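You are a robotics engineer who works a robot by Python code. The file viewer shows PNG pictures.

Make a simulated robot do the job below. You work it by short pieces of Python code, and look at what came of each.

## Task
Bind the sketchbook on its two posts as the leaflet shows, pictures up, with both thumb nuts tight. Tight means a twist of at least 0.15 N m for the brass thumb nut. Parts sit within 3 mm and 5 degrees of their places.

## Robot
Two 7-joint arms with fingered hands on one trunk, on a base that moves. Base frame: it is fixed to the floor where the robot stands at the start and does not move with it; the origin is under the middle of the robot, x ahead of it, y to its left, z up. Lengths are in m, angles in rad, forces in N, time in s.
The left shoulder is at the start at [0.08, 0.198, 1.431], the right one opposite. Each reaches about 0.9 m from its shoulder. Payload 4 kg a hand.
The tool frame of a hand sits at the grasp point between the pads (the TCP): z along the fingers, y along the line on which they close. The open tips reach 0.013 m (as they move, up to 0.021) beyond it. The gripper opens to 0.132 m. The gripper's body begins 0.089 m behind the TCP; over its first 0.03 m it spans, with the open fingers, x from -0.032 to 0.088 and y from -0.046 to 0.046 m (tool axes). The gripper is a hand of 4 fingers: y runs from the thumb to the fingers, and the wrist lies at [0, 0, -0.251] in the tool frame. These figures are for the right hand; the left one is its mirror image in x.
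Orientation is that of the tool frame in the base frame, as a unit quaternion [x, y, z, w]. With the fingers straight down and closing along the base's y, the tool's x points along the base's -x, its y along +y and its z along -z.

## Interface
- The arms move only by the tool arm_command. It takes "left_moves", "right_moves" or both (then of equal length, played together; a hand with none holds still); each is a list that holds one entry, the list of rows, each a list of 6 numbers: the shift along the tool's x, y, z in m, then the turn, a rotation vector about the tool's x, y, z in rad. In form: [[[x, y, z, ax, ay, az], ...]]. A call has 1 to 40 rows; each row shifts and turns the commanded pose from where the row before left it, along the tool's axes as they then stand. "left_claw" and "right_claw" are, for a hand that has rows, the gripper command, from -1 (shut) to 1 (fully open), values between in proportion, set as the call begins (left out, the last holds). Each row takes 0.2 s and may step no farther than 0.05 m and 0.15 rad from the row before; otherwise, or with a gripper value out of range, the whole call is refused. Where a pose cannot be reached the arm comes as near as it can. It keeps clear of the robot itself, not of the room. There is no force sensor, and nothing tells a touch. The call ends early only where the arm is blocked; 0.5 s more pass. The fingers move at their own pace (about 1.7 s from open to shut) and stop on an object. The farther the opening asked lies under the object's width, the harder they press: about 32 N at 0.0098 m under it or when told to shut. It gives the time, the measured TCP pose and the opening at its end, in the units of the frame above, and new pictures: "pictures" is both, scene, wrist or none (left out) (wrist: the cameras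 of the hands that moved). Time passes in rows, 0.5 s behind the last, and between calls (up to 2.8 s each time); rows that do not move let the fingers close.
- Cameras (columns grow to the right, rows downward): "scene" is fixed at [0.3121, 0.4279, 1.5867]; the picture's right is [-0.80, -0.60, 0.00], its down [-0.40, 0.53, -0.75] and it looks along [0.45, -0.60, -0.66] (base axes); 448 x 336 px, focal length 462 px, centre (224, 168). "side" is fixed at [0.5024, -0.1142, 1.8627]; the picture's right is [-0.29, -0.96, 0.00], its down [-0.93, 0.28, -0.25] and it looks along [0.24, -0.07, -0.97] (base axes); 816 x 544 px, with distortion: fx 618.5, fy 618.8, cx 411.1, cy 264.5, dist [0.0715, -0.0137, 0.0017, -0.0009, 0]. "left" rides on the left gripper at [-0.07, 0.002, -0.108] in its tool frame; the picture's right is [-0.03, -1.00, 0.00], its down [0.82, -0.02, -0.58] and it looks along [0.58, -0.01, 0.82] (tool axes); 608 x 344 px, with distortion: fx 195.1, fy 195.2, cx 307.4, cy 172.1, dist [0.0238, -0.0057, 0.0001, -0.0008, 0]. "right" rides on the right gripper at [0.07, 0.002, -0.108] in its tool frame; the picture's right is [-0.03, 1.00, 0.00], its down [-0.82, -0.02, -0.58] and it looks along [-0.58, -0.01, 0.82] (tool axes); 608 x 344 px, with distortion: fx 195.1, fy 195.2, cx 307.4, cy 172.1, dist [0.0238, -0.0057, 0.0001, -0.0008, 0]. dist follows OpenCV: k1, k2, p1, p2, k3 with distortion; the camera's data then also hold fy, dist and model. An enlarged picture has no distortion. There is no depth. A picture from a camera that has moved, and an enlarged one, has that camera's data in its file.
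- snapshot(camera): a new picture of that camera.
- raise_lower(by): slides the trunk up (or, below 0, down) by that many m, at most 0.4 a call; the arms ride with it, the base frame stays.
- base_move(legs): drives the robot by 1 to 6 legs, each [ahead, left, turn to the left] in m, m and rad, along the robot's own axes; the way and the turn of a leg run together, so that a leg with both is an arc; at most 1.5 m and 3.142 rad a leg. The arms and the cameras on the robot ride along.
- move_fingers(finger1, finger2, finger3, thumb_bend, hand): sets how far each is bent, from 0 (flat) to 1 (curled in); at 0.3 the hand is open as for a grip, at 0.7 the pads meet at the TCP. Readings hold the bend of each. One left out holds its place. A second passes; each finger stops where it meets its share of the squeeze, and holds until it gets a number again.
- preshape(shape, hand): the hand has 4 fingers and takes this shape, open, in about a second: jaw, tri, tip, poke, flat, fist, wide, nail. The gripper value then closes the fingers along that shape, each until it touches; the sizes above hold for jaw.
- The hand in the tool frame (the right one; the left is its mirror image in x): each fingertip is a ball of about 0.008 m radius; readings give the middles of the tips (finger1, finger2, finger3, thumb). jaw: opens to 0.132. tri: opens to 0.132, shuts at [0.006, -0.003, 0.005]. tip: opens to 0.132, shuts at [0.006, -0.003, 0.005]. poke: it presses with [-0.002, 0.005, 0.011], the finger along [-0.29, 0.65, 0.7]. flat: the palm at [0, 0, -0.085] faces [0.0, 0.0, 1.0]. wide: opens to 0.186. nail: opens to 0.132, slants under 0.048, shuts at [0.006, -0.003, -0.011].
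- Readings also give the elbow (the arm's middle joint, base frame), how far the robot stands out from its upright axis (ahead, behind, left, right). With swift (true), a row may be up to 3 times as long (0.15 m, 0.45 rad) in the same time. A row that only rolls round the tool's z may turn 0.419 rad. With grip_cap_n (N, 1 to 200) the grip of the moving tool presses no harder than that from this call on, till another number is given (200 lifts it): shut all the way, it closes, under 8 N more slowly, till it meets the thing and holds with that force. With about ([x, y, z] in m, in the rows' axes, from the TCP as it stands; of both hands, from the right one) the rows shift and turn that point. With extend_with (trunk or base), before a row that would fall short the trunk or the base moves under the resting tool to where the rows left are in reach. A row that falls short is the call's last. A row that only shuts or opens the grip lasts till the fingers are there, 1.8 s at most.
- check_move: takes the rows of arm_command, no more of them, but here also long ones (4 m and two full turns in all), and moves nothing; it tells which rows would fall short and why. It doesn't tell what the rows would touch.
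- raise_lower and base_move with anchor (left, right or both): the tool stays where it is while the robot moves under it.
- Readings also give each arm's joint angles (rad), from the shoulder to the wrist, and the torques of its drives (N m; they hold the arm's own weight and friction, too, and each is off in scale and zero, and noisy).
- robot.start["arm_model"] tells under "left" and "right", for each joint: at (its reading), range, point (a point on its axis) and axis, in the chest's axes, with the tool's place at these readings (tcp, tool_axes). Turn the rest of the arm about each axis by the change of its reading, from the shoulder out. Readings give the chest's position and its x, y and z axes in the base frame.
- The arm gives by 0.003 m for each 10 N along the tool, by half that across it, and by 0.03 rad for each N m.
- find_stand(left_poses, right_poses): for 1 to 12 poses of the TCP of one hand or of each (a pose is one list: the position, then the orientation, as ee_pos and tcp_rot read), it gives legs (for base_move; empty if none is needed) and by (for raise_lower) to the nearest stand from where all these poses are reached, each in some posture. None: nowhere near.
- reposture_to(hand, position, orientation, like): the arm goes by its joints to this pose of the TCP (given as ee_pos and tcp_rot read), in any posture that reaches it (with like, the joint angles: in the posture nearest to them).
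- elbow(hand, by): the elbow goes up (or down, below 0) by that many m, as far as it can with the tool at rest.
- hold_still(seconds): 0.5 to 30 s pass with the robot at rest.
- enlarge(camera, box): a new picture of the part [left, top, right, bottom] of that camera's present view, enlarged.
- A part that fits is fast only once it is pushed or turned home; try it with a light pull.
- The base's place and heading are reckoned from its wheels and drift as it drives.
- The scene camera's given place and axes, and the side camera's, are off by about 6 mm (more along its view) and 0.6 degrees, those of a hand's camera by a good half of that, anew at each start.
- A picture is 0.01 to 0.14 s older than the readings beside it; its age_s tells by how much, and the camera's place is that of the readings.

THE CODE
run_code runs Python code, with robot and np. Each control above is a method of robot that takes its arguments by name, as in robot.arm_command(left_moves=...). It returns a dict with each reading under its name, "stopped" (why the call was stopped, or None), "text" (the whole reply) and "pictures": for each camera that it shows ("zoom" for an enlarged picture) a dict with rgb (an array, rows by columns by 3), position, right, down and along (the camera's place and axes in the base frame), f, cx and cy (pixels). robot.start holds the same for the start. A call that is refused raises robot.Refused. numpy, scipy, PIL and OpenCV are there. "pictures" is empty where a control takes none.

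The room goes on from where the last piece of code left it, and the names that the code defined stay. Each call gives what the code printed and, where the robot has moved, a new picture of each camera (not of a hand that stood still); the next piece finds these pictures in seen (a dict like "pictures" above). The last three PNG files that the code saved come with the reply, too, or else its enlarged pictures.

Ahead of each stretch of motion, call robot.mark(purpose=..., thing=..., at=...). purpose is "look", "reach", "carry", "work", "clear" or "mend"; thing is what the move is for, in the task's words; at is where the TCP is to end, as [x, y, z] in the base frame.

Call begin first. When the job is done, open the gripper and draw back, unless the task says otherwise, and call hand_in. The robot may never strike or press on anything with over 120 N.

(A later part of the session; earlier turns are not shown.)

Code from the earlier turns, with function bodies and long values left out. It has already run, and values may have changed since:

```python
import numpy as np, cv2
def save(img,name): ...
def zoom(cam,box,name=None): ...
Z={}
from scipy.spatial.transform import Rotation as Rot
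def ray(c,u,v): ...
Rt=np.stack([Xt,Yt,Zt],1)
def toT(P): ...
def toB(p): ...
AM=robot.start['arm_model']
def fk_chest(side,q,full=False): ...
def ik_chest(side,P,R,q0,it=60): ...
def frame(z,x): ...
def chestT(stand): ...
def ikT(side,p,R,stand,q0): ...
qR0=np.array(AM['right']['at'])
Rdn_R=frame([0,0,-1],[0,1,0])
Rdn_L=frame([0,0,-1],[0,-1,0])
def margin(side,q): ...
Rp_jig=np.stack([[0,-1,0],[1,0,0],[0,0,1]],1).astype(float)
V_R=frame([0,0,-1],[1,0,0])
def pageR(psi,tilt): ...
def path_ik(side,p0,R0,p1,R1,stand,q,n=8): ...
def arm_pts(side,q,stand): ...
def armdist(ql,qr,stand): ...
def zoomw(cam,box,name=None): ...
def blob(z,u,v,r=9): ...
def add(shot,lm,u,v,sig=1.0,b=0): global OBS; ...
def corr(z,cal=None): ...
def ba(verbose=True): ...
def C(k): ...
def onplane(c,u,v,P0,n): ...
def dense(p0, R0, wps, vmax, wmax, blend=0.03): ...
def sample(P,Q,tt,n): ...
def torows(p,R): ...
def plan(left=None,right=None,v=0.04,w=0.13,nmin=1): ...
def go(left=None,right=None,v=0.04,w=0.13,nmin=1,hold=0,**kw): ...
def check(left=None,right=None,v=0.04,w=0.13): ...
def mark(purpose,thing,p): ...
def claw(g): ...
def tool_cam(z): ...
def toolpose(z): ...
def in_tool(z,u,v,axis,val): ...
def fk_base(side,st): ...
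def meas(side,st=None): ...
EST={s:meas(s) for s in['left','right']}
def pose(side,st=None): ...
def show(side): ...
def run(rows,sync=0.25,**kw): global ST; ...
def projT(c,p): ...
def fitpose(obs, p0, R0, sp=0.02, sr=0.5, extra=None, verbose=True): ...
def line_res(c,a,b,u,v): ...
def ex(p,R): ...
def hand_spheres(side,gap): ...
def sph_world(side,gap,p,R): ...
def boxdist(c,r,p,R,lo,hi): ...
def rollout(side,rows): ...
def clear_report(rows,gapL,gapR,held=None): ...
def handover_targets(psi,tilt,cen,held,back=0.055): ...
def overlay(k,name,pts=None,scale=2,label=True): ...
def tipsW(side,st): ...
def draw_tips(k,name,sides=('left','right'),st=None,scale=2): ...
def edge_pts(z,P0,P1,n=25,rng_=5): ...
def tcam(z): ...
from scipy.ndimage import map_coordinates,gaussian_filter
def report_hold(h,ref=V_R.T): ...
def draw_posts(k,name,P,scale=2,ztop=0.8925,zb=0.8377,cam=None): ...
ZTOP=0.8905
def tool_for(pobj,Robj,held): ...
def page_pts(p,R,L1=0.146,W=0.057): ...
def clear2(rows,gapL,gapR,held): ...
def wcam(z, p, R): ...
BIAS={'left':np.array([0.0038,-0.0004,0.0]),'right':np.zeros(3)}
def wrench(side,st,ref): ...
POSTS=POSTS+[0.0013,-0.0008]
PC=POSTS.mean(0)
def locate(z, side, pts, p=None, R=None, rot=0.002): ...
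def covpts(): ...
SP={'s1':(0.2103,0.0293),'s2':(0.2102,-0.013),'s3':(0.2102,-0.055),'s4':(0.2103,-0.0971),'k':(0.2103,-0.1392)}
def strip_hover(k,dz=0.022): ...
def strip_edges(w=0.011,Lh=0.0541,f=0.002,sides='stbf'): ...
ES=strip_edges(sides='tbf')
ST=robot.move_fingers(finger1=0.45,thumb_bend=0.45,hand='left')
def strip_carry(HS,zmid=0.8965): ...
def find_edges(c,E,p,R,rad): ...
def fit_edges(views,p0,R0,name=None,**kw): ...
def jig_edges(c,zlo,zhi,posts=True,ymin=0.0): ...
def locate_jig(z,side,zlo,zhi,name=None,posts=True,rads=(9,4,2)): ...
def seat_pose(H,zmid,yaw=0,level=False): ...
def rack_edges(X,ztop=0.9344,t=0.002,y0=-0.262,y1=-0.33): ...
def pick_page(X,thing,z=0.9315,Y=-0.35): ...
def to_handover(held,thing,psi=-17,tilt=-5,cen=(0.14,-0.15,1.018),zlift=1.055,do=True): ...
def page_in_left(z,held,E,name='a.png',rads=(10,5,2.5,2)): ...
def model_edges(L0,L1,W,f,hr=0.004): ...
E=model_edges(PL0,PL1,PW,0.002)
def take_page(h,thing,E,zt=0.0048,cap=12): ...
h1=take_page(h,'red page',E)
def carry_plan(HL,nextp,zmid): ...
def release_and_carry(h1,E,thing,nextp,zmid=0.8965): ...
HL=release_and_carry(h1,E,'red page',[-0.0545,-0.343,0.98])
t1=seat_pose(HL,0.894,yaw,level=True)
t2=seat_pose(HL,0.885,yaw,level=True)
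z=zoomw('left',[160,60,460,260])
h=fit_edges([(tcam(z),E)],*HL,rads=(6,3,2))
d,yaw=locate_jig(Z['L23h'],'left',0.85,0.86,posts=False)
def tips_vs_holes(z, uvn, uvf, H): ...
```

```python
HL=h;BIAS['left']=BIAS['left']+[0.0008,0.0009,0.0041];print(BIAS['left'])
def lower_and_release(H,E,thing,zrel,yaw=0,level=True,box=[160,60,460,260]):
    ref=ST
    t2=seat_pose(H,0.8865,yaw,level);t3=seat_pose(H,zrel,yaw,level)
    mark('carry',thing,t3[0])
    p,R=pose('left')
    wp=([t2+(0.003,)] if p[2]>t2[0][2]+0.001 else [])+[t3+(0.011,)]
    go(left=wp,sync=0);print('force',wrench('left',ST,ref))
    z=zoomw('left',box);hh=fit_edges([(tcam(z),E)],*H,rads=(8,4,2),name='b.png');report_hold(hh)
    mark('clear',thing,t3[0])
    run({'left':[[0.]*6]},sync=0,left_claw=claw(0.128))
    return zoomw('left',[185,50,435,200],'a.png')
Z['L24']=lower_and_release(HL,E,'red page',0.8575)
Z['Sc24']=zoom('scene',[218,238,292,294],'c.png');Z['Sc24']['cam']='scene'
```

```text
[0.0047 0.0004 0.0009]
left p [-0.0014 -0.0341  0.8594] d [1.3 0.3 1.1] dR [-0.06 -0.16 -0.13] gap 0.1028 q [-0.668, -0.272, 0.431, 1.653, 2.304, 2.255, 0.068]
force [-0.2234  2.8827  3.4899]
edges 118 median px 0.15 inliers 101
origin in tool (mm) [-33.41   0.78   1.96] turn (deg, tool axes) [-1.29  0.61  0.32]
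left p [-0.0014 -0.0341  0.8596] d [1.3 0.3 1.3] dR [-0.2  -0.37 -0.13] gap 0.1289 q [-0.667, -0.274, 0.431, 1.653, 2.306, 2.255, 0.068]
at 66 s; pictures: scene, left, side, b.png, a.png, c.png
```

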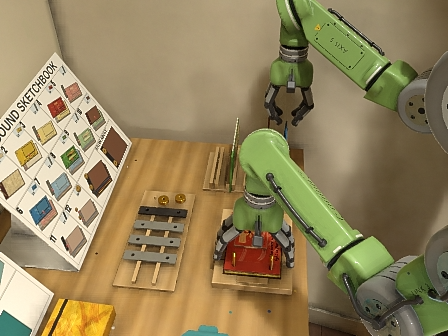

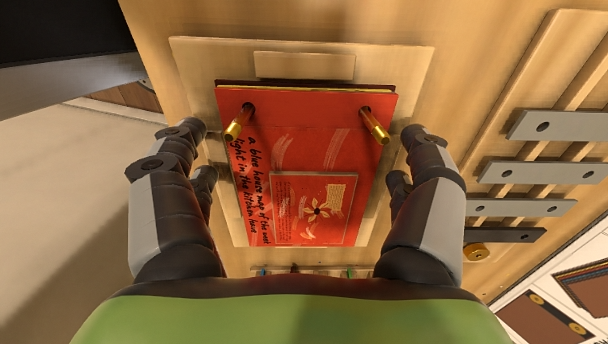

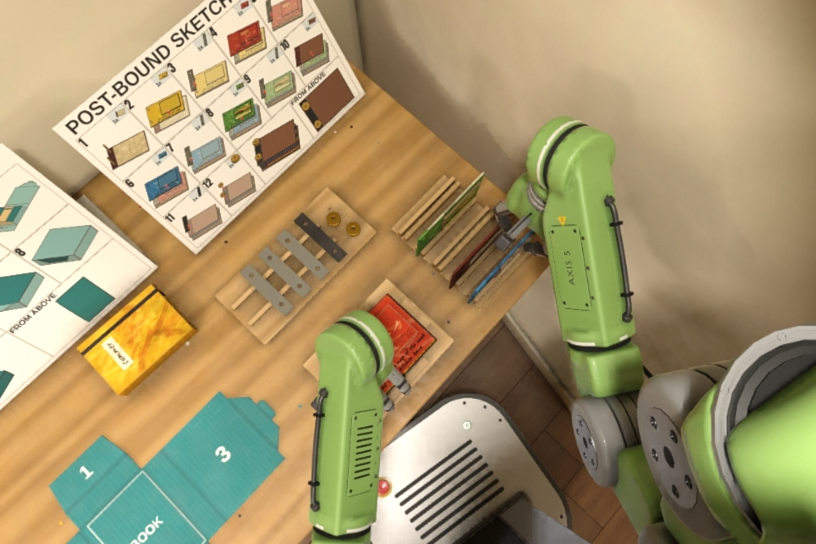

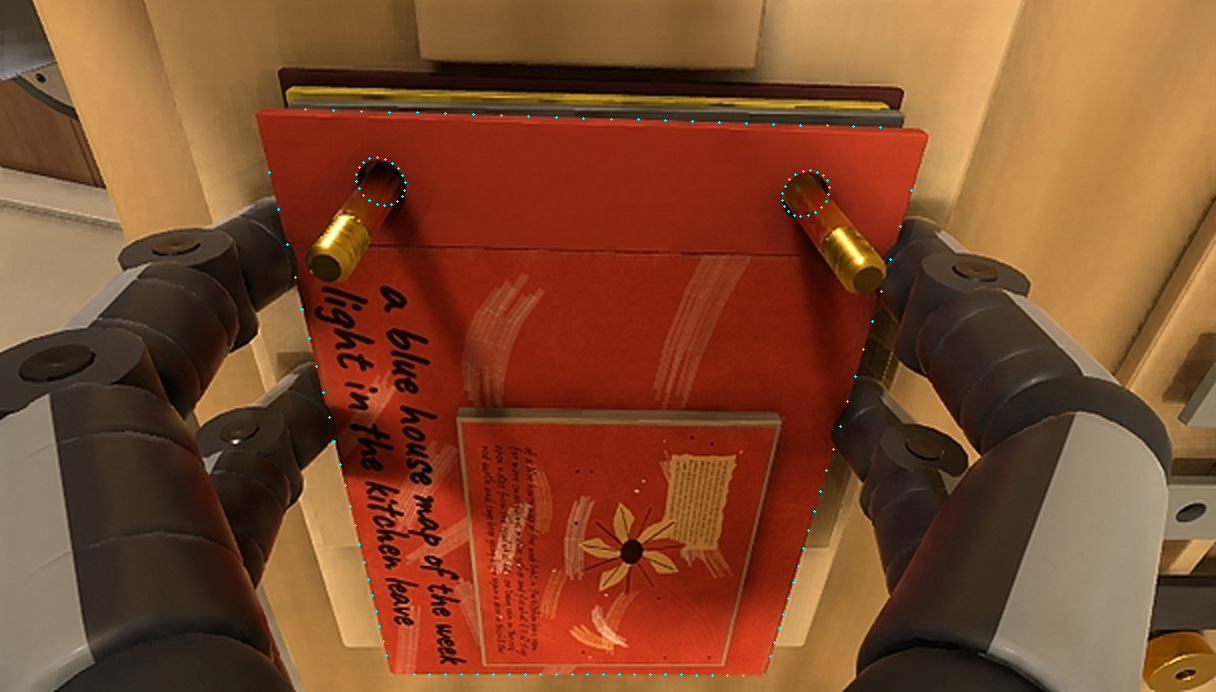

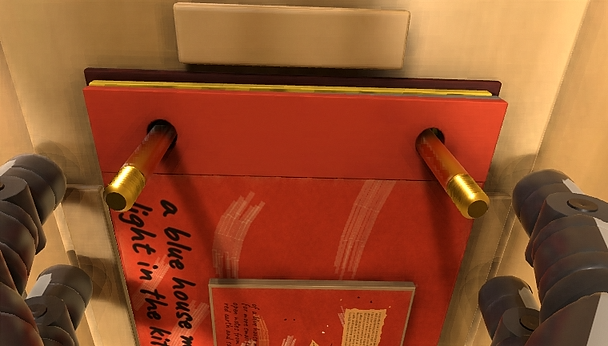

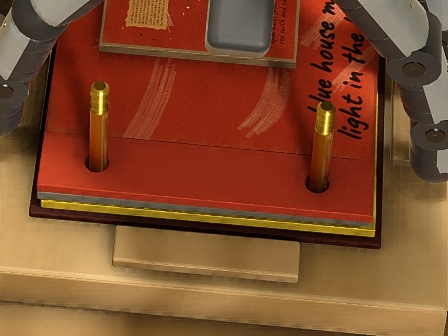

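```python
x=locate(Z['L24'],'left',[(np.r_[POSTS[1],ZTOP],117,202),(np.r_[POSTS[0],ZTOP],478,209)],rot=0.001)
BIAS['left']=x[:3].copy()
def fetch_strip(k,thing,ES=ES,zs=0.8362,zt=0.0062):
    p,R=pose('left');t=strip_hover(k)
    wp=[([p[0],p[1],0.905],Rdn_L,0.03),([p[0]+0.03,p[1]+0.15*(t[1]-p[1]),0.92],Rdn_L),([t[0]-0.06,t[1]-0.2*(t[1]-p[1]),0.92],Rdn_L),(t+[0,0,0.012],Rdn_L),(t,Rdn_L,0.02)]
    rows=plan(left=wp);clear2(rows,0.128,0.02,None)
    r=robot.check_move(left_moves=[rows['left']])
    if 'every row is in reach' not in r['text']: print(r['text']);return None
    mark('reach',thing,strip_hover(k,0));run(rows,sync=0,left_claw=claw(0.128))
    z=zoomw('left',[215,85,405,190]);p,R=pose('left');pt=p+BIAS['left']
    h0=(R.T@(np.array([*SP[k],zs])-pt),R.T@Rp_jig)
    hs=fit_edges([(tcam(z),ES)],*h0,rads=(12,6,3,2),sr=0.01,name='b.png');report_hold(h0);report_hold(hs)
    return hs
def grip_strip(hs,thing,ES=ES,zt=0.0062):
    p,R=pose('left');t=p+R@(hs[0]-np.array([-0.018,0.0005,zt]))
    mark('reach',thing,t);go(left=[(t,Rdn_L)],v=0.012,sync=0,grip_cap_n=10)
    global ST
    ST=robot.move_fingers(finger1=0.45,thumb_bend=0.45,hand='left');print(ST['left_fingertips'])
    z=zoomw('left',[185,80,435,200]);h=fit_edges([(tcam(z),ES)],np.array([-0.018,0,zt]),V_R.T,rads=(8,4,2),sr=0.03,name='a.png');report_hold(h)
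    return h
hs=fetch_strip('s2','grey spacer')
```

```text
res [ 0.  -0.6 -0.   0.6] shift mm [4.26 1.61 0.87] turn [-0.   -0.01 -0.01]
hand-hand 0.157 left-rack 0.134 right-rack 0.024 right-wall 0.041
 posts [0.016 0.018 0.018 0.018 0.018 0.021 0.028 0.041 0.054 0.068 0.077 0.086 0.086 0.086] 0.013422245256951891
left p [ 0.209  -0.0319  0.8653] d [3.  0.7 2.5] dR [ 0.01 -0.26  0.21] gap 0.1289 q [-0.314, 0.323, 0.286, 1.072, 2.442, 2.066, -0.166]
edges 69 median px 0.22 inliers 62
origin in tool (mm) [-18.    0.   27.5] turn (deg, tool axes) [-0.  0.  0.]
origin in tool (mm) [-21.51   1.37  24.33] turn (deg, tool axes) [ 1.32 -1.99 -0.66]
at 68 s; pictures: scene, left, side, b.png
```

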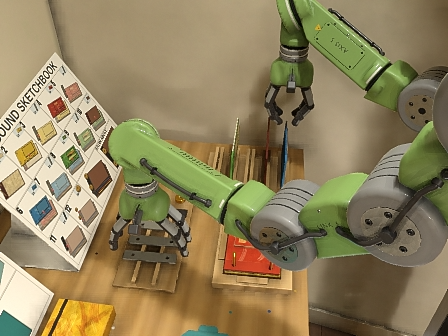

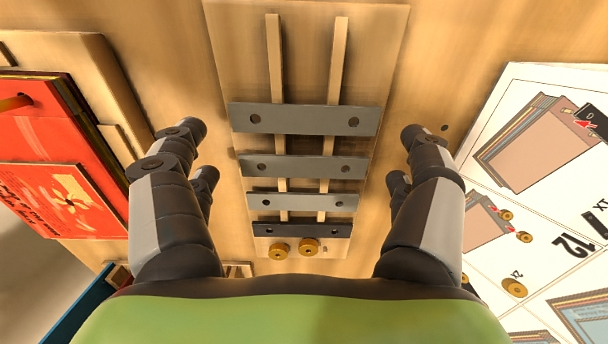

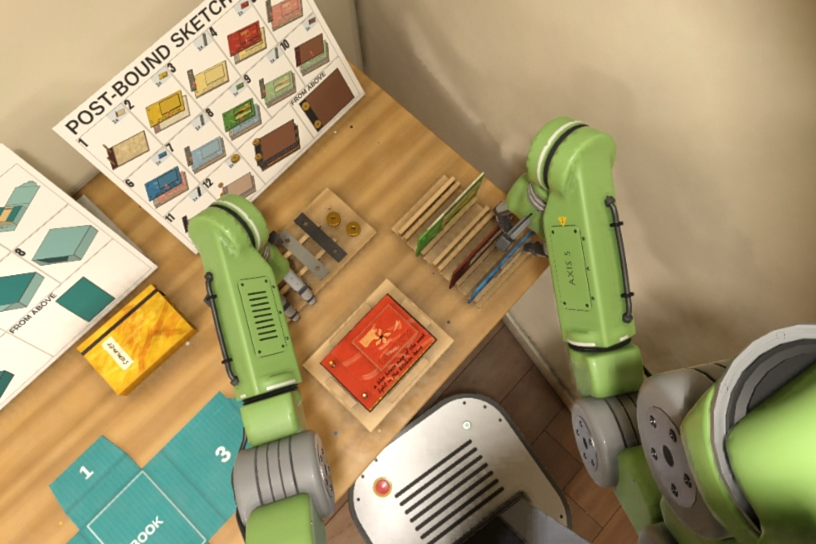

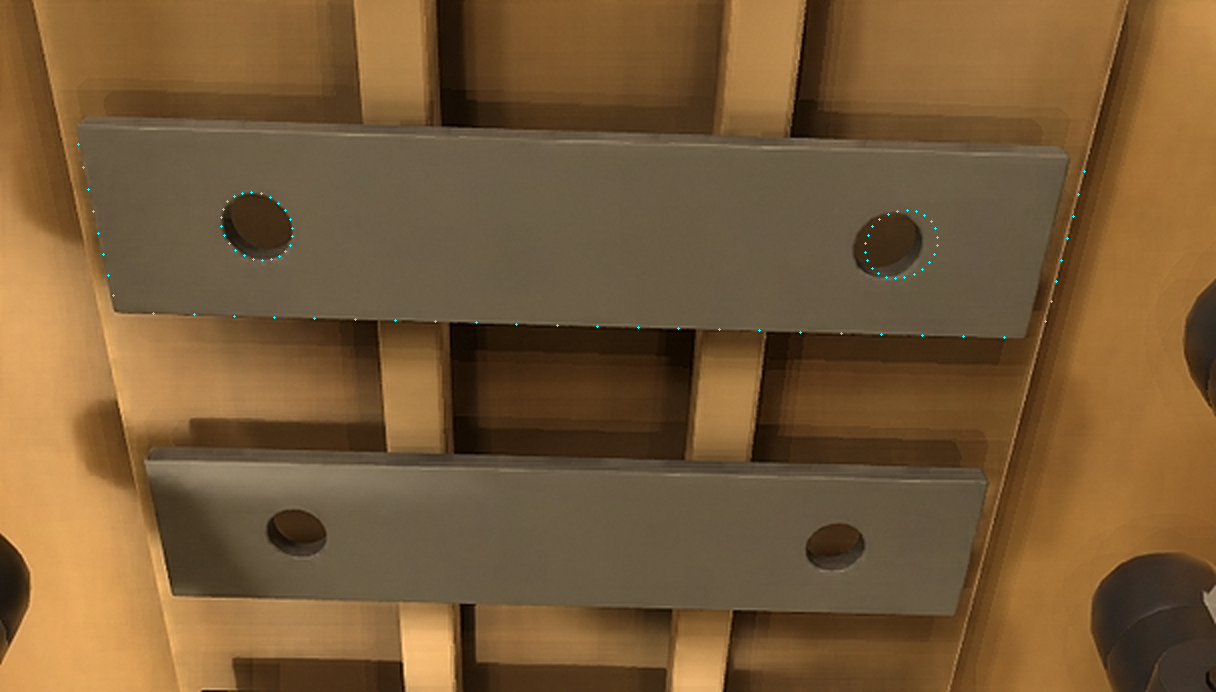

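```python
def coarse(c,E,p,R,span=(0.005,0.005,0.003),step=0.0005):
    im=gaussian_filter(c['rgb'].astype(float),(1.2,1.2,0));gx=np.gradient(im,axis=1);gy=np.gradient(im,axis=0);H,W=im.shape[:2]
    Q=np.array([e[0] for e in E])@R.T+p;Tn=np.array([e[1] for e in E],float)@R.T
    a=projT(c,Q);b=projT(c,Q+1e-4*Tn);d=b-a;d/=np.linalg.norm(d,axis=1)[:,None];N=np.stack([-d[:,1],d[:,0]],1)
    g=[np.arange(-s,s+1e-9,st) for s,st in zip(span,(step,step,2*step))];D=np.stack(np.meshgrid(*g,indexing='ij'),-1).reshape(-1,3)
    U=np.round(projT(c,(Q[None]+D[:,None]).reshape(-1,3))).astype(int).reshape(len(D),-1,2)
    ok=(U[...,0]>=0)&(U[...,0]<W)&(U[...,1]>=0)&(U[...,1]<H);u=np.clip(U[...,0],0,W-1);v=np.clip(U[...,1],0,H-1)
    s=np.linalg.norm(gx[v,u]*N[None,:,0,None]+gy[v,u]*N[None,:,1,None],axis=2);s=(np.minimum(s,12)*ok).mean(1)
    return p+D[s.argmax()]
def fit2(z,E,h0,name=None,sr=0.03,span=(0.005,0.005,0.003)):
    c=tcam(z);p=coarse(c,E,*h0,span=span);h=fit_edges([(c,E)],p,h0[1],rads=(4,2.5,2),sr=sr,name=name);report_hold(h);return h
z=zoomw('left',[215,85,405,190]);p,R=pose('left');pt=p+BIAS['left']
hs=fit2(z,ES,(R.T@(np.array([*SP['s2'],0.8362])-pt),R.T@Rp_jig),name='b.png',sr=0.01)
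```

```text
edges 86 median px 0.27 inliers 78
origin in tool (mm) [-20.3    1.9   27.13] turn (deg, tool axes) [-0.51 -0.84  0.19]
at 68 s; pictures: b.png
```

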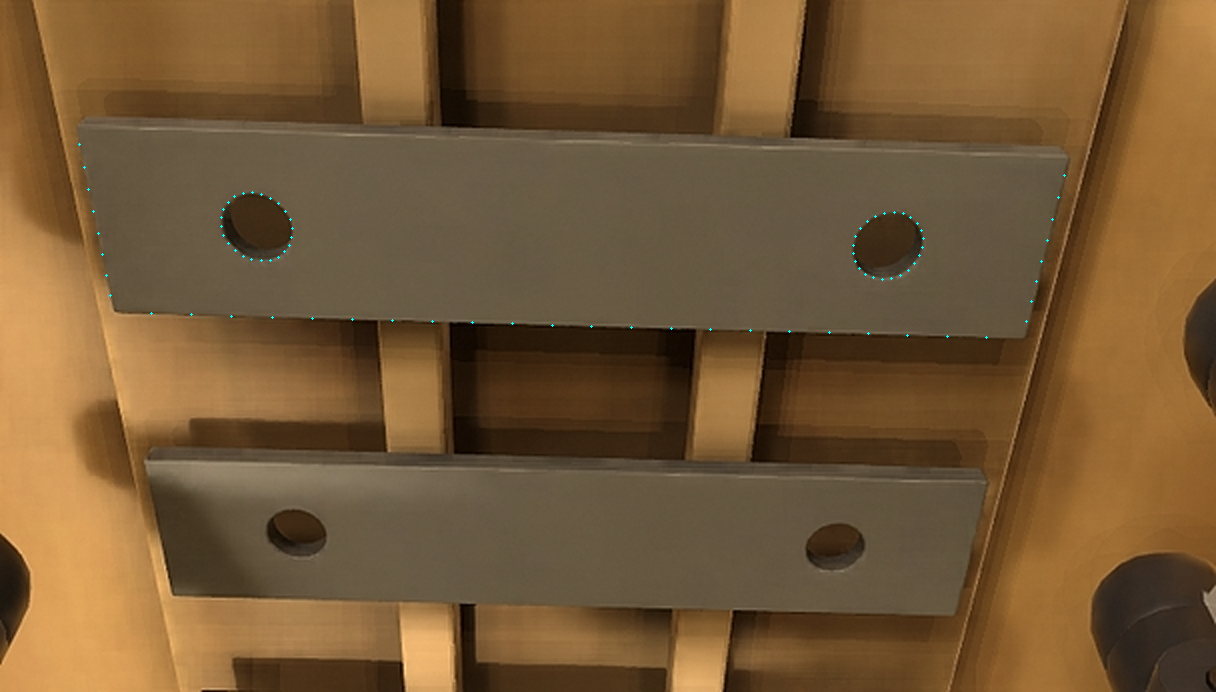

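```python
def grip_strip(hs,thing,ES=ES,zt=0.0062):
    global ST
    p,R=pose('left');t=p+R@(hs[0]-np.array([-0.018,0.001,zt]))
    mark('reach',thing,t);go(left=[(t,Rdn_L)],v=0.012,sync=0,grip_cap_n=10)
    ST=robot.move_fingers(finger1=0.45,thumb_bend=0.45,hand='left');print(ST['left_fingertips'])
    z=zoomw('left',[185,80,435,200]);return fit2(z,ES,(np.array([-0.018,0.001,zt]),V_R.T),name='c.png')
def locate_jig(z,side,zlo,zhi,name=None,posts=True,rads=(9,4,2),ymin=0.005):
    p,R=pose(side);c=wcam(z,p+BIAS[side],R);E=jig_edges(c,zlo,zhi,posts,ymin);c0=np.r_[PC,0.87]
    E=[(tuple(np.array(e[0])-c0),)+tuple(e[1:]) for e in E]
    def ex(pp_,RR):
        w=Rot.from_matrix(RR).as_rotvec();return [w[0]/0.0003,w[1]/0.0003,(pp_[2]-c0[2])/0.0003]
    pj,Rj=fit_edges([(c,E)],c0,np.eye(3),rads=rads,sr=0.01,name=name,extra=ex)
    d=pj-c0;yaw=Rot.from_matrix(Rj).as_rotvec()[2];print('posts seen off by mm',(d*1000).round(2),'yaw deg',round(np.degrees(yaw),2));return d,yaw
def carry_strip(h,thing,ztop_stack,ES=ES):
    p,R=pose('left');wp=[(p+[0,0,0.012],Rdn_L,0.006)]+strip_carry(h,0.8955)
    rows=plan(left=wp);clear2(rows,0.126,0.02,None)
    mark('carry',thing,wp[-1][0]);run(rows,sync=0);print(ST['left_fingertips'])
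    z=zoomw('left',[205,70,410,170]);H=fit2(z,ES,h,name='b.png',sr=0.1)
    d,yaw=locate_jig(z,'left',ztop_stack+0.004,0.866,name='a.png',posts=ztop_stack<0.858)
    return H,d,yaw,z
h=grip_strip(hs,'grey spacer')
if abs(h[0][2]-0.0055)<0.0022:
    HS,d,yaw,z=carry_strip(h,'grey spacer',0.8497)
```

```text
left p [ 0.2086 -0.0298  0.8436] d [3.5 0.5 1.7] dR [ 0.01 -0.26  0.21] gap 0.1289 q [-0.312, 0.337, 0.243, 1.045, 2.489, 1.979, -0.12]
[[-0.0182, 0.0614, 0.0071], [0.0176, 0.0716, 0.0052], [0.0178, -0.0719, 0.0052], [-0.0176, -0.0682, 0.0048]]
edges 86 median px 0.21 inliers 84
origin in tool (mm) [-18.03   0.9    5.88] turn (deg, tool axes) [-0.38 -0.84  0.17]
hand-hand 0.169 left-rack 0.160 right-rack 0.024 right-wall 0.041
 posts [0.054 0.04  0.025 0.014 0.012 0.012 0.011 0.011 0.011 0.02  0.02  0.022 0.022 0.02 ] 0.010773041139071857
left p [-0.0004 -0.0189  0.8994] d [ 1.8  1.4 -1.1] dR [ 0.02 -0.26  0.04] gap 0.1082 q [-0.623, -0.346, 0.559, 1.702, 2.182, 2.463, -0.117]
[[-0.0177, 0.0561, 0.0056], [0.0176, 0.0716, 0.0052], [0.0178, -0.0719, 0.0052], [-0.0182, -0.0662, 0.0052]]
edges 86 median px 0.32 inliers 61
origin in tool (mm) [-17.91  -3.5    5.26] turn (deg, tool axes) [-0.26 -2.93  0.18]
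edges 48 median px 0.25 inliers 37
posts seen off by mm [-0.05  0.69  4.78] yaw deg -0.06
at 73 s; pictures: scene, left, side, c.png, b.png, a.png
```

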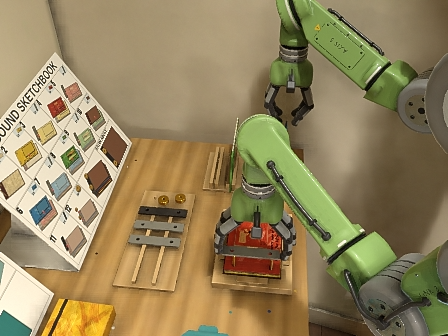

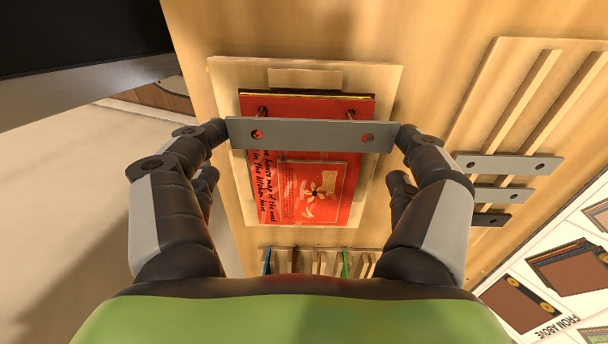

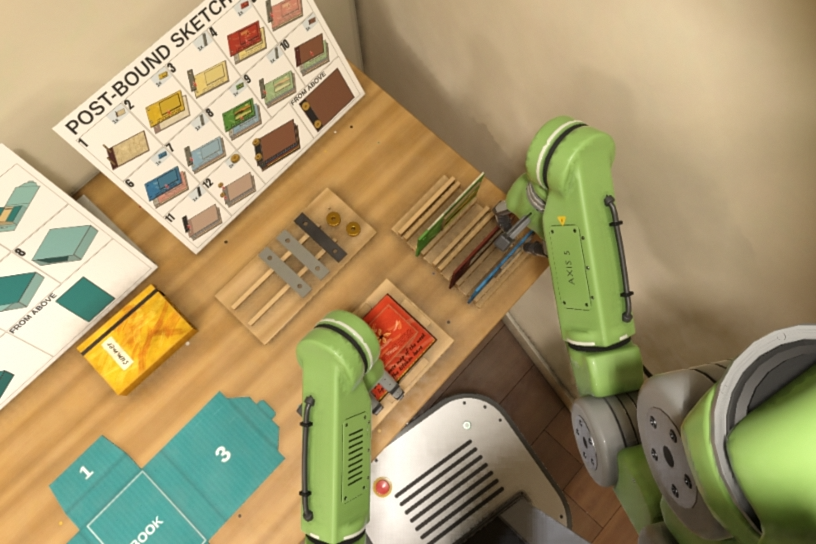

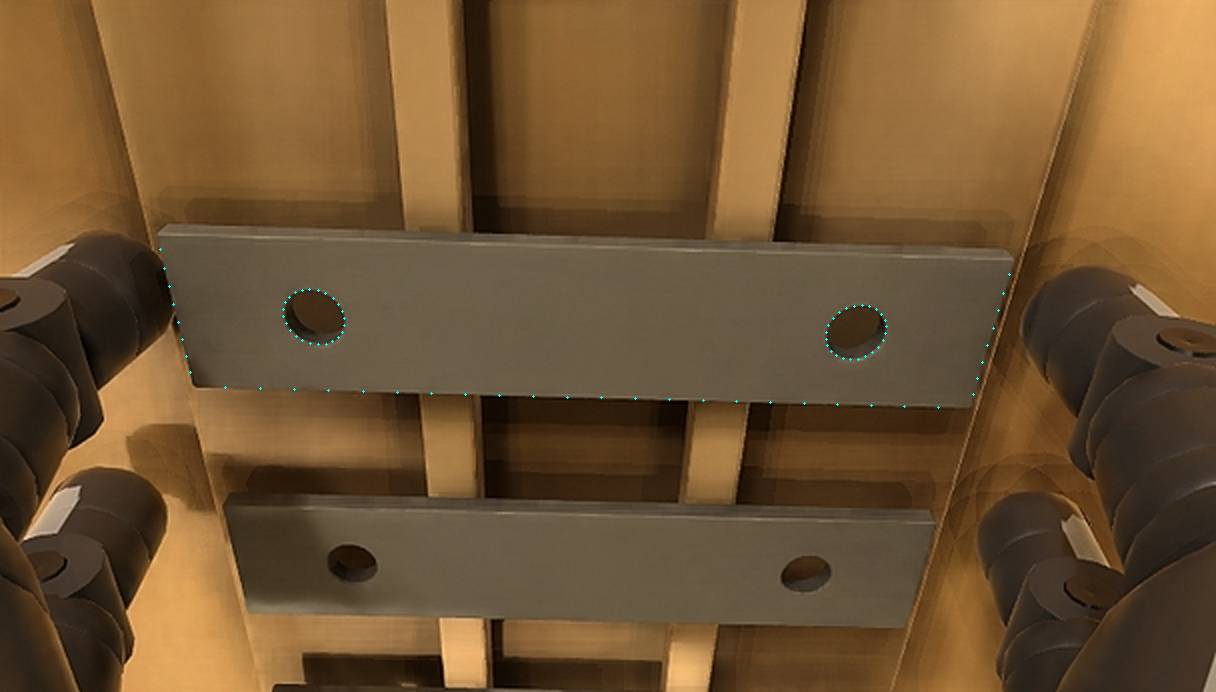

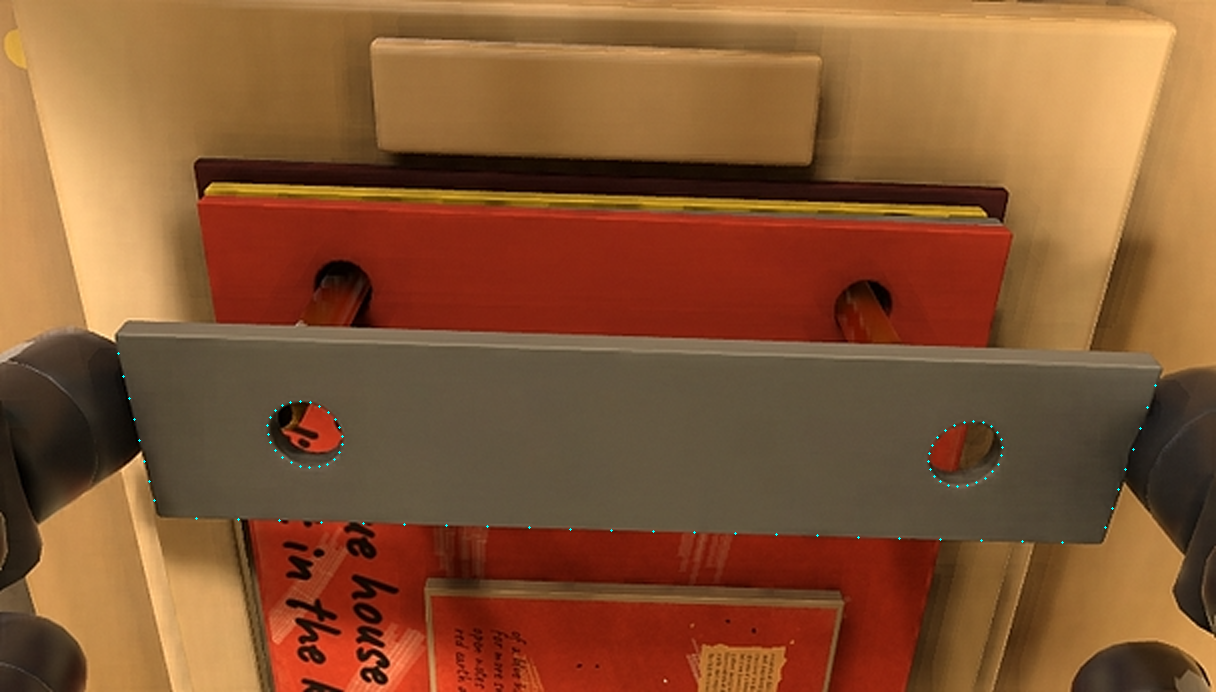

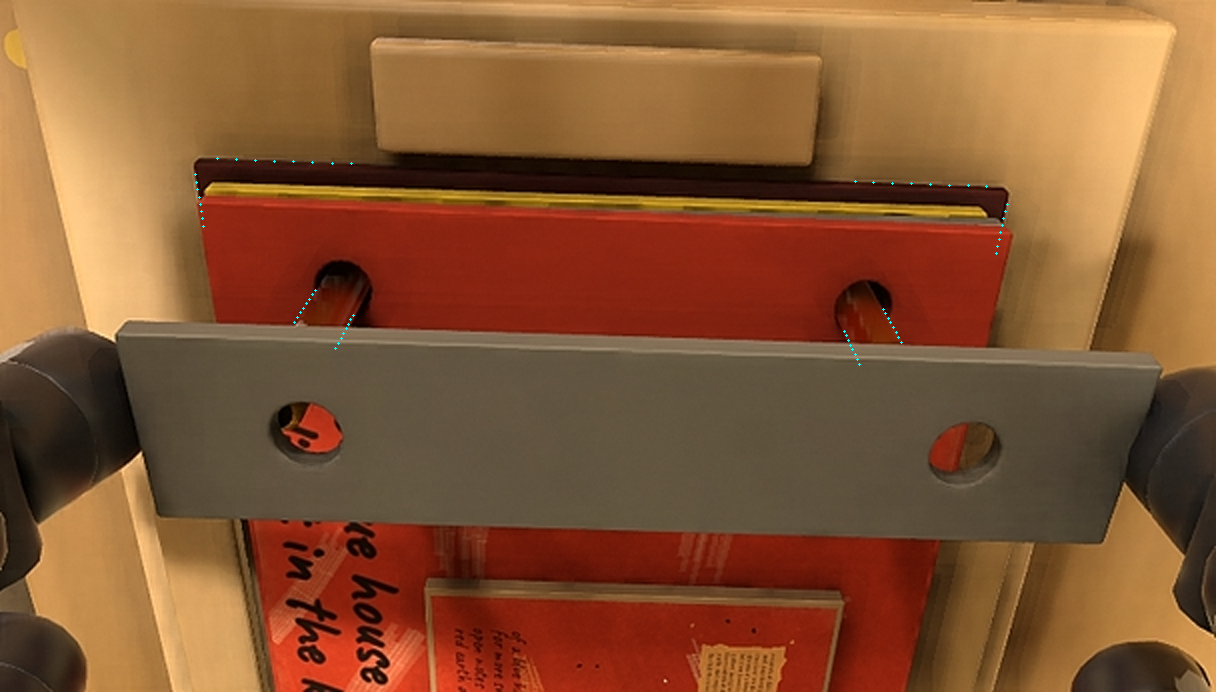

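```python
cn,cf=covpts()
hh=lambda u,v:((u+0.5)/2-0.5,(v+0.5)/2-0.5)
x=locate(z,'left',[(cn,*hh(195,165)),(cf,*hh(1008,193)),(np.r_[POSTS[1],ZTOP],*hh(284,415))],rot=0.001)
print('BIAS now',BIAS['left'],'force',wrench('left',ST,Z['L16']['st']))
p,R=pose('left');print('strip true',p+x[:3]+R@HS[0],PC)
Z['Sc25']=zoom('scene',[218,232,292,288],'a.png');Z['Sc25']['cam']='scene'
zoomw('left',[235,115,285,150],'b.png');
```

```text
res [ 2.9  0.1  0.4  0.3 -2.6 -0.3] shift mm [ 3.62  1.55 -2.33] turn [-0.01 -0.04 -0.01]
BIAS now [0.0043 0.0016 0.0009] force [ 0.3652 -1.7684 -1.6662]
strip true [ 0.0049 -0.0008  0.8929] [ 0.0012 -0.0006]
at 73 s; pictures: a.png, b.png
```

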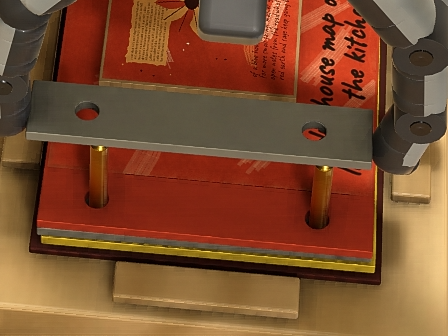

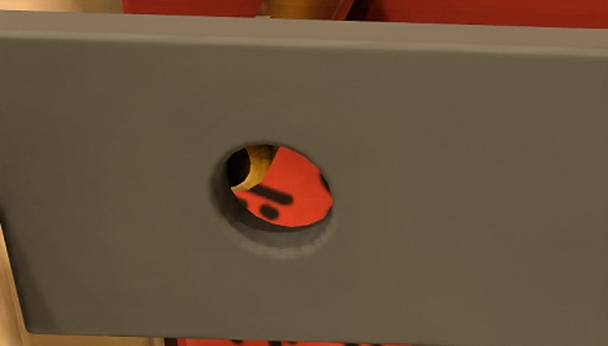

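```python
BIAS['left']=np.array([0.0043,0.0011,-0.0025])
p,R=pose('left');t1=seat_pose(HS,0.8945,yaw);t2=seat_pose(HS,0.8865,yaw)
mark('carry','grey spacer',seat_pose(HS,0.86,yaw)[0])
go(left=[t1+(0.0025,),t2+(0.004,)],sync=0)
z=zoomw('left',[205,70,410,170]);h=fit2(z,ES,HS,name='a.png',sr=0.1,span=(0.002,0.002,0.002))
```

```text
left p [-0.0048 -0.0169  0.8947] d [1.8 2.8 0.4] dR [ 0.01 -0.26  0.09] gap 0.1082 q [-0.628, -0.349, 0.543, 1.712, 2.197, 2.443, -0.096]
edges 86 median px 0.22 inliers 76
origin in tool (mm) [-17.86  -3.52   5.35] turn (deg, tool axes) [-0.31 -3.68  0.25]
at 75 s; pictures: scene, left, side, a.png
```

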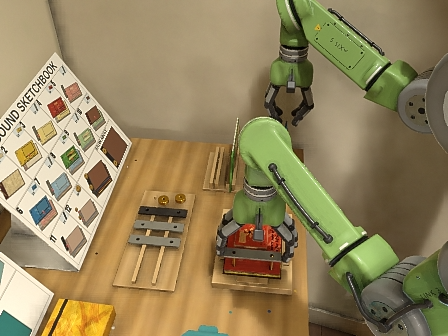

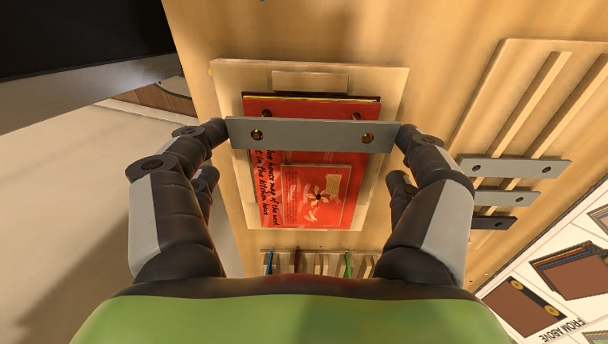

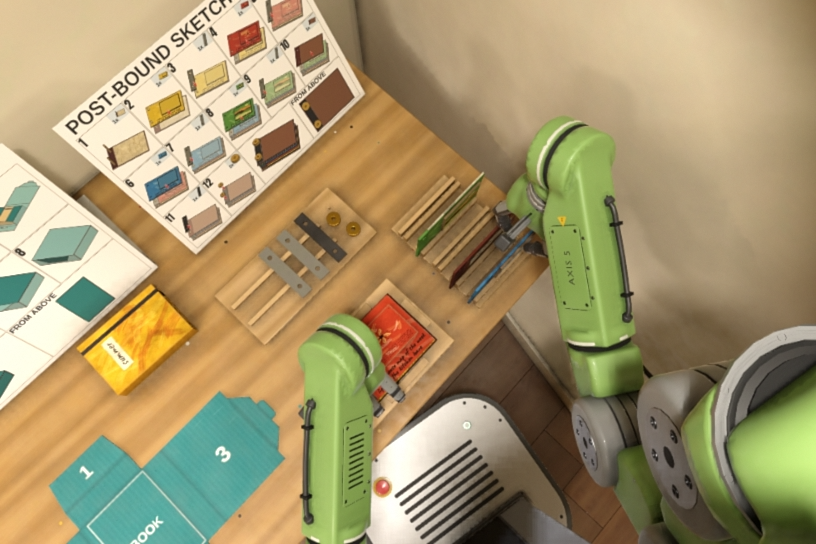

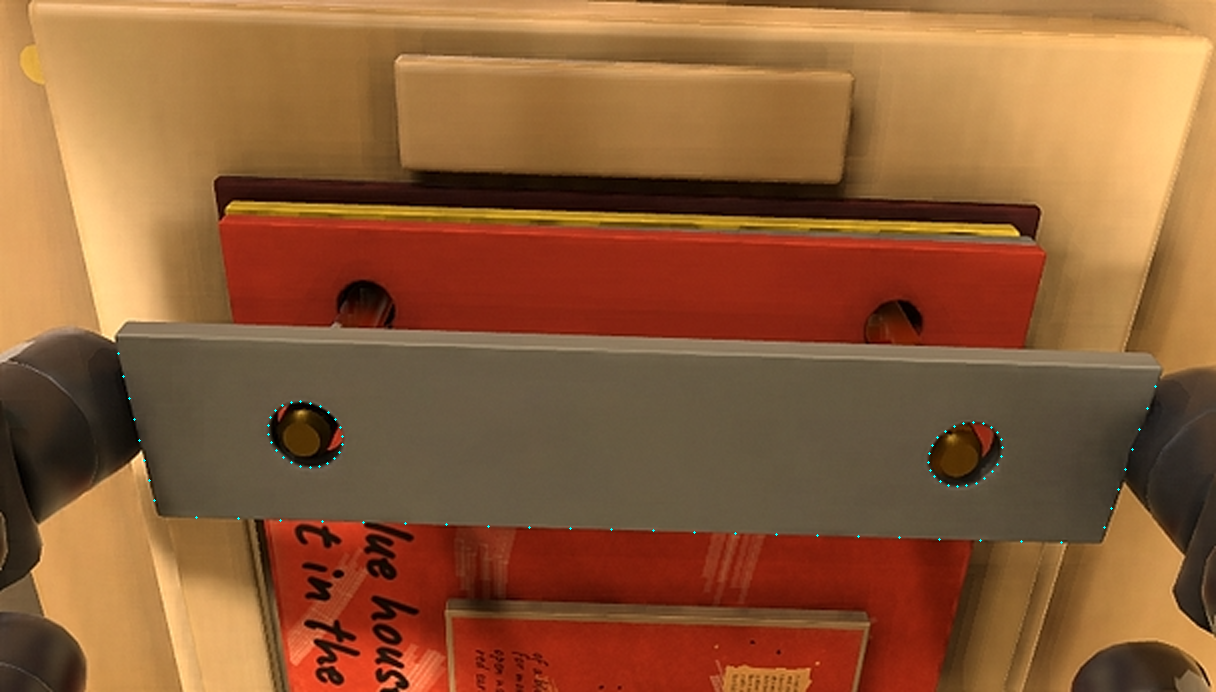

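```python
HS=h;tips_vs_holes(z,hh(301,439),hh(959,459),HS)
BIAS['left']=BIAS['left']+[0.0006,0.0005,0.002]
Z['L26']=lower_and_release(HS,ES,'grey spacer',0.8605,level=False,box=[205,70,410,190])
Z['Sc26']=zoom('scene',[218,238,292,294],'c.png');Z['Sc26']['cam']='scene'
```

```text
tops in object frame (eL,eW,n) mm [  0.7 -36.6   1.8] [ 0.5 35.4  2.2]
left p [-0.0045 -0.0189  0.8675] d [2.7 1.2 1.1] dR [ 0.02 -0.26 -0.03] gap 0.1082 q [-0.632, -0.314, 0.452, 1.695, 2.29, 2.311, 0.002]
force [-1.5583  0.1143  1.3524]
edges 74 median px 0.14 inliers 64
origin in tool (mm) [-18.01  -3.62   5.18] turn (deg, tool axes) [-0.37 -1.76  0.29]
left p [-0.0045 -0.0189  0.8677] d [2.7 1.2 1.3] dR [ 0.02 -0.26 -0.03] gap 0.1205 q [-0.632, -0.314, 0.452, 1.696, 2.292, 2.311, 0.002]
at 77 s; pictures: scene, left, side, b.png, a.png, c.png
```

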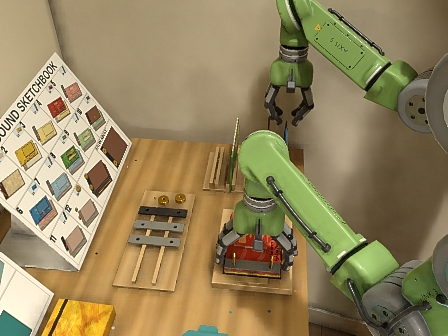

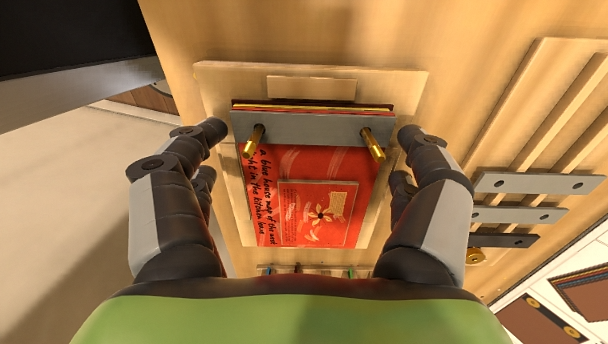

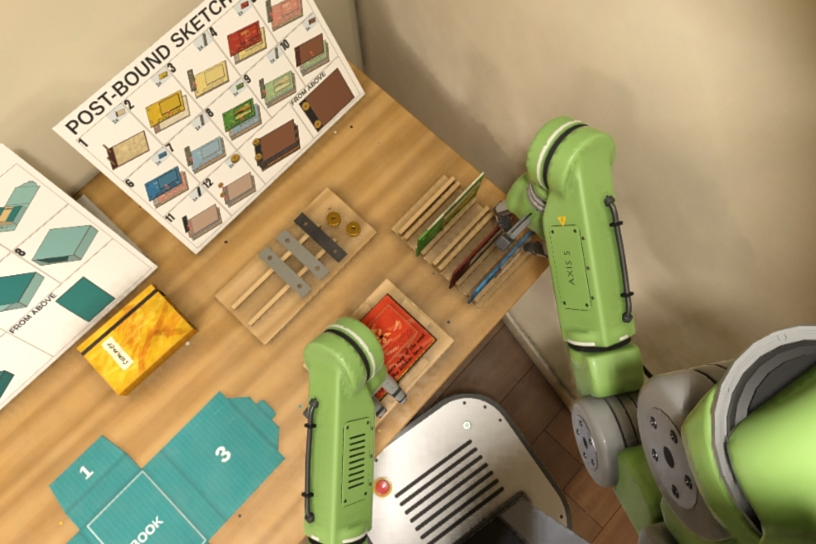

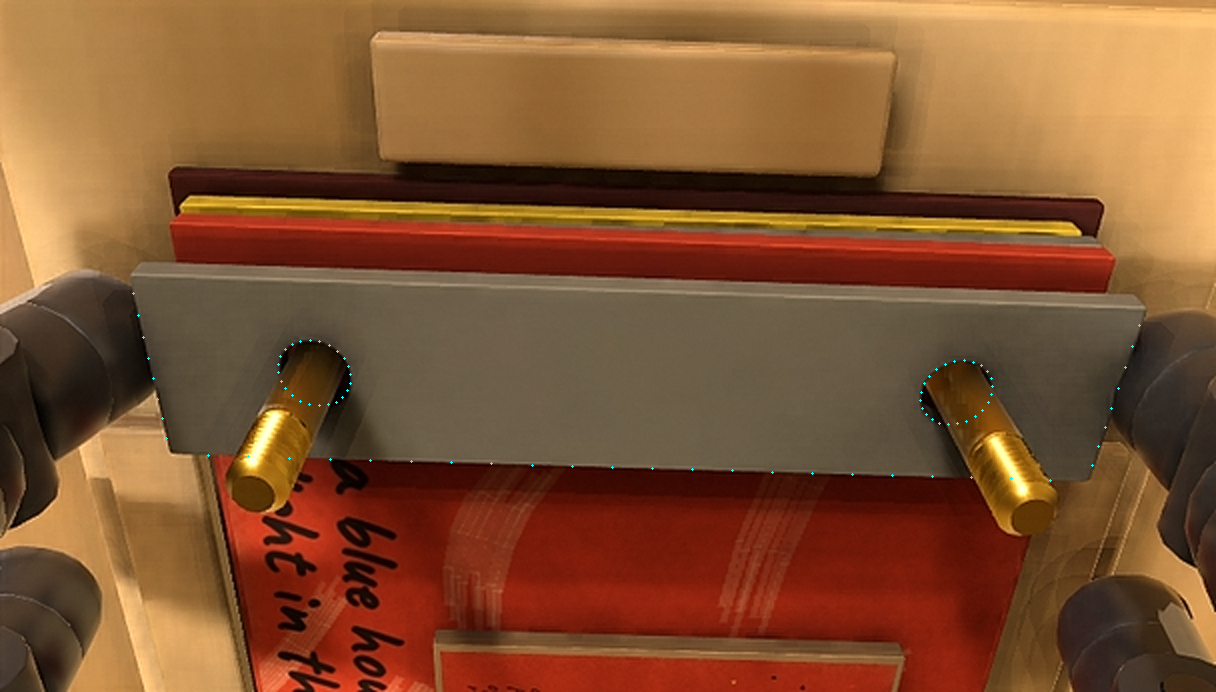

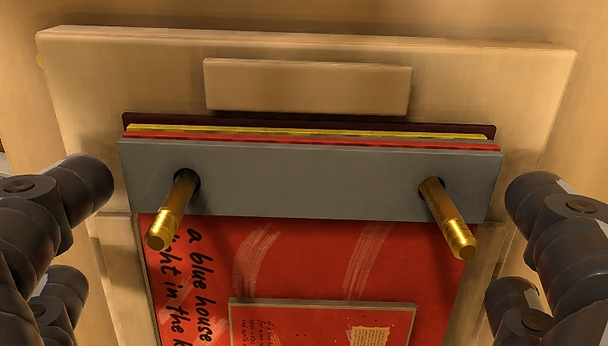

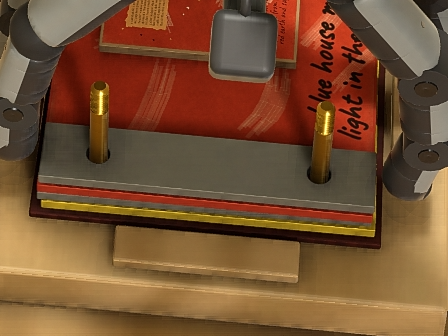

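```python
x=locate(Z['L26'],'left',[(np.r_[POSTS[1],ZTOP],155,243),(np.r_[POSTS[0],ZTOP],467,253)],rot=0.001);BIAS['left']=x[:3].copy()
def j3(q): return fk_chest('right',q,True)[2][2]
for nm,q in [('blocked',[0.389,-0.757,1.295,1.433,2.084,2.59,1.48]),('start',qR0),('R4',[0.267,-0.531,1.569,1.028,1.827,2.88,1.344])]: print(nm,j3(np.array(q)))
print(ST['chest position'],ST['trunk travel left (down, up)'])
cx=toT(ST['chest position'])
def best_q(p,R,stand,q0):
    # posture with the shoulder swung back least
    from scipy.optimize import minimize
    c,Rc=chestT(stand);P=Rc.T@(np.array(p)-c);Rr=Rc.T@R;rg=np.array(AM['right']['range'])
    def con(q):
        a,b=fk_chest('right',q);return np.r_[(a-P)*10,Rot.from_matrix(b@Rr.T).as_rotvec()]
    s=minimize(lambda q:-q[1],q0,bounds=[(a,b) for a,b in rg],constraints={'type':'eq','fun':con},method='SLSQP');return s.x,np.abs(con(s.x)).max()
q0=np.array(ST['right_joint angles'])
for zt in[1.401,1.433]:
    stand=(cx[0],cx[1],-0.216,zt)
    for p in[(-0.055,-0.343,0.9315),(-0.055,-0.343,0.98),(-0.055,-0.343,1.055),(-0.055,-0.28,1.055),(-0.055,-0.25,1.055),(-0.04,-0.30,1.055),(-0.012,-0.343,1.07)]:
        q,e=best_q(p,Rdn_R,stand,q0);print(zt,p,q.round(2),round(e,4),j3(q).round(3))
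```

```text
res [-0.   0.3  0.  -0.3] shift mm [4.77 1.18 0.34] turn [-0.    0.    0.01]
blocked [-0.0283 -0.1533 -0.1219]
start [-0.0267 -0.1758 -0.129 ]
R4 [-0.0035 -0.1746 -0.1446]
[0.2881, -0.1741, 1.3967] [-0.805, 0.035]
1.401 (-0.055, -0.343, 0.9315) [ 0.4  -0.2   0.26  2.01  1.84  2.86  1.23] 0.0 [ 0.048 -0.184 -0.164]
1.401 (-0.055, -0.343, 0.98) [ 0.4  -0.56  0.97  1.65  1.84  2.86  1.23] 0.0 [-0.003 -0.162 -0.142]
1.401 (-0.055, -0.343, 1.055) [ 0.4  -0.87  1.62  1.31  1.84  2.86  1.23] 0.0 [-0.04  -0.147 -0.108]
1.401 (-0.055, -0.28, 1.055) [ 0.21 -1.02  1.61  1.47  1.84  2.86  1.42] 0.0 [-0.062 -0.168 -0.087]
1.401 (-0.055, -0.25, 1.055) [ 0.1  -1.07  1.61  1.52  1.85  2.86  1.53] 0.0 [-0.068 -0.182 -0.08 ]
1.401 (-0.04, -0.3, 1.055) [ 0.25 -0.92  1.62  1.36  1.84  2.86  1.38] 0.0 [-0.051 -0.164 -0.102]
1.401 (-0.012, -0.343, 1.07) [ 0.32 -0.76  1.66  1.19  1.86  2.86  1.32] 0.0689 [-0.032 -0.16  -0.121]
1.433 (-0.055, -0.343, 0.9315) [ 0.4   0.13 -0.45  2.3   2.08  2.6   1.46] 0.0 [ 0.099 -0.206 -0.166]
1.433 (-0.055, -0.343, 0.98) [ 0.4  -0.36  0.57  1.85  1.84  2.86  1.23] 0.0 [ 0.024 -0.174 -0.157]
1.433 (-0.055, -0.343, 1.055) [ 0.4  -0.75  1.37  1.44  1.84  2.86  1.23] 0.0 [-0.027 -0.152 -0.122]
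1.433 (-0.055, -0.28, 1.055) [ 0.21 -0.88  1.36  1.58  1.84  2.86  1.42] 0.0 [-0.049 -0.17  -0.106]
1.433 (-0.055, -0.25, 1.055) [ 0.1  -0.92  1.36  1.63  1.85  2.86  1.53] 0.0 [-0.055 -0.184 -0.101]
1.433 (-0.04, -0.3, 1.055) [ 0.25 -0.79  1.37  1.48  1.84  2.86  1.38] 0.0 [-0.038 -0.168 -0.118]
1.433 (-0.012, -0.343, 1.07) [ 0.33 -0.63  1.45  1.24  1.84  2.86  1.3 ] 0.0 [-0.016 -0.165 -0.135]
at 77 s; pictures: none, as the robot has not moved
```

```python
run({'left':[[0.]*6]},sync=0,left_claw=1.0) if ST['left_finger_gap']<0.118 else None
mark('clear','grey spacer',pose('left')[0]+[0,0,0.033])
z0=ST['chest position'][2]
ST=robot.raise_lower(by=0.033,anchor='right');print(ST['stopped'],ST['trunk travel left (down, up)'],ST['left_finger_gap'])
EST['left']=(EST['left'][0]+[0,0,0.033],EST['left'][1]);show('left');show('right')
def rack_view(X,ztop,name,y1=-0.382):
    z=zoomw('right',[215,0,400,180]);p,R=pose('right');c=wcam(z,p,R)
    img=cv2.resize(z['rgb'],None,fx=2,fy=2,interpolation=cv2.INTER_CUBIC)
    for XX,zz in zip(X,ztop):
        for e in rack_edges(XX,ztop=zz,y1=y1):
            u=(projT(c,np.array(e[0]))+0.5)*2-0.5;cv2.circle(img,(int(round(u[0])),int(round(u[1]))),1,(255,255,0),-1)
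    save(img,name);return z,c
z,c=rack_view([-0.0551,-0.012,0.0657],[0.9344,0.9415,0.9344],'a.png')
```

```text
None [-0.838, 0.002] 0.1268
left p [-0.0067 -0.0196  0.9007] d [0.5 0.5 1.3] dR [ 0.07 -0.36 -0.03] gap 0.1268 q [-0.635, -0.344, 0.506, 1.67, 2.292, 2.309, 0.005]
right p [-0.0543 -0.341   0.9807] d [-0.4 -0.2 -0.4] dR [ 0.06 -0.1  -0.  ] gap 0.0195 q [0.389, -0.717, 1.178, 1.452, 2.18, 2.466, 1.578]
at 78 s; pictures: scene, left, side, a.png
```

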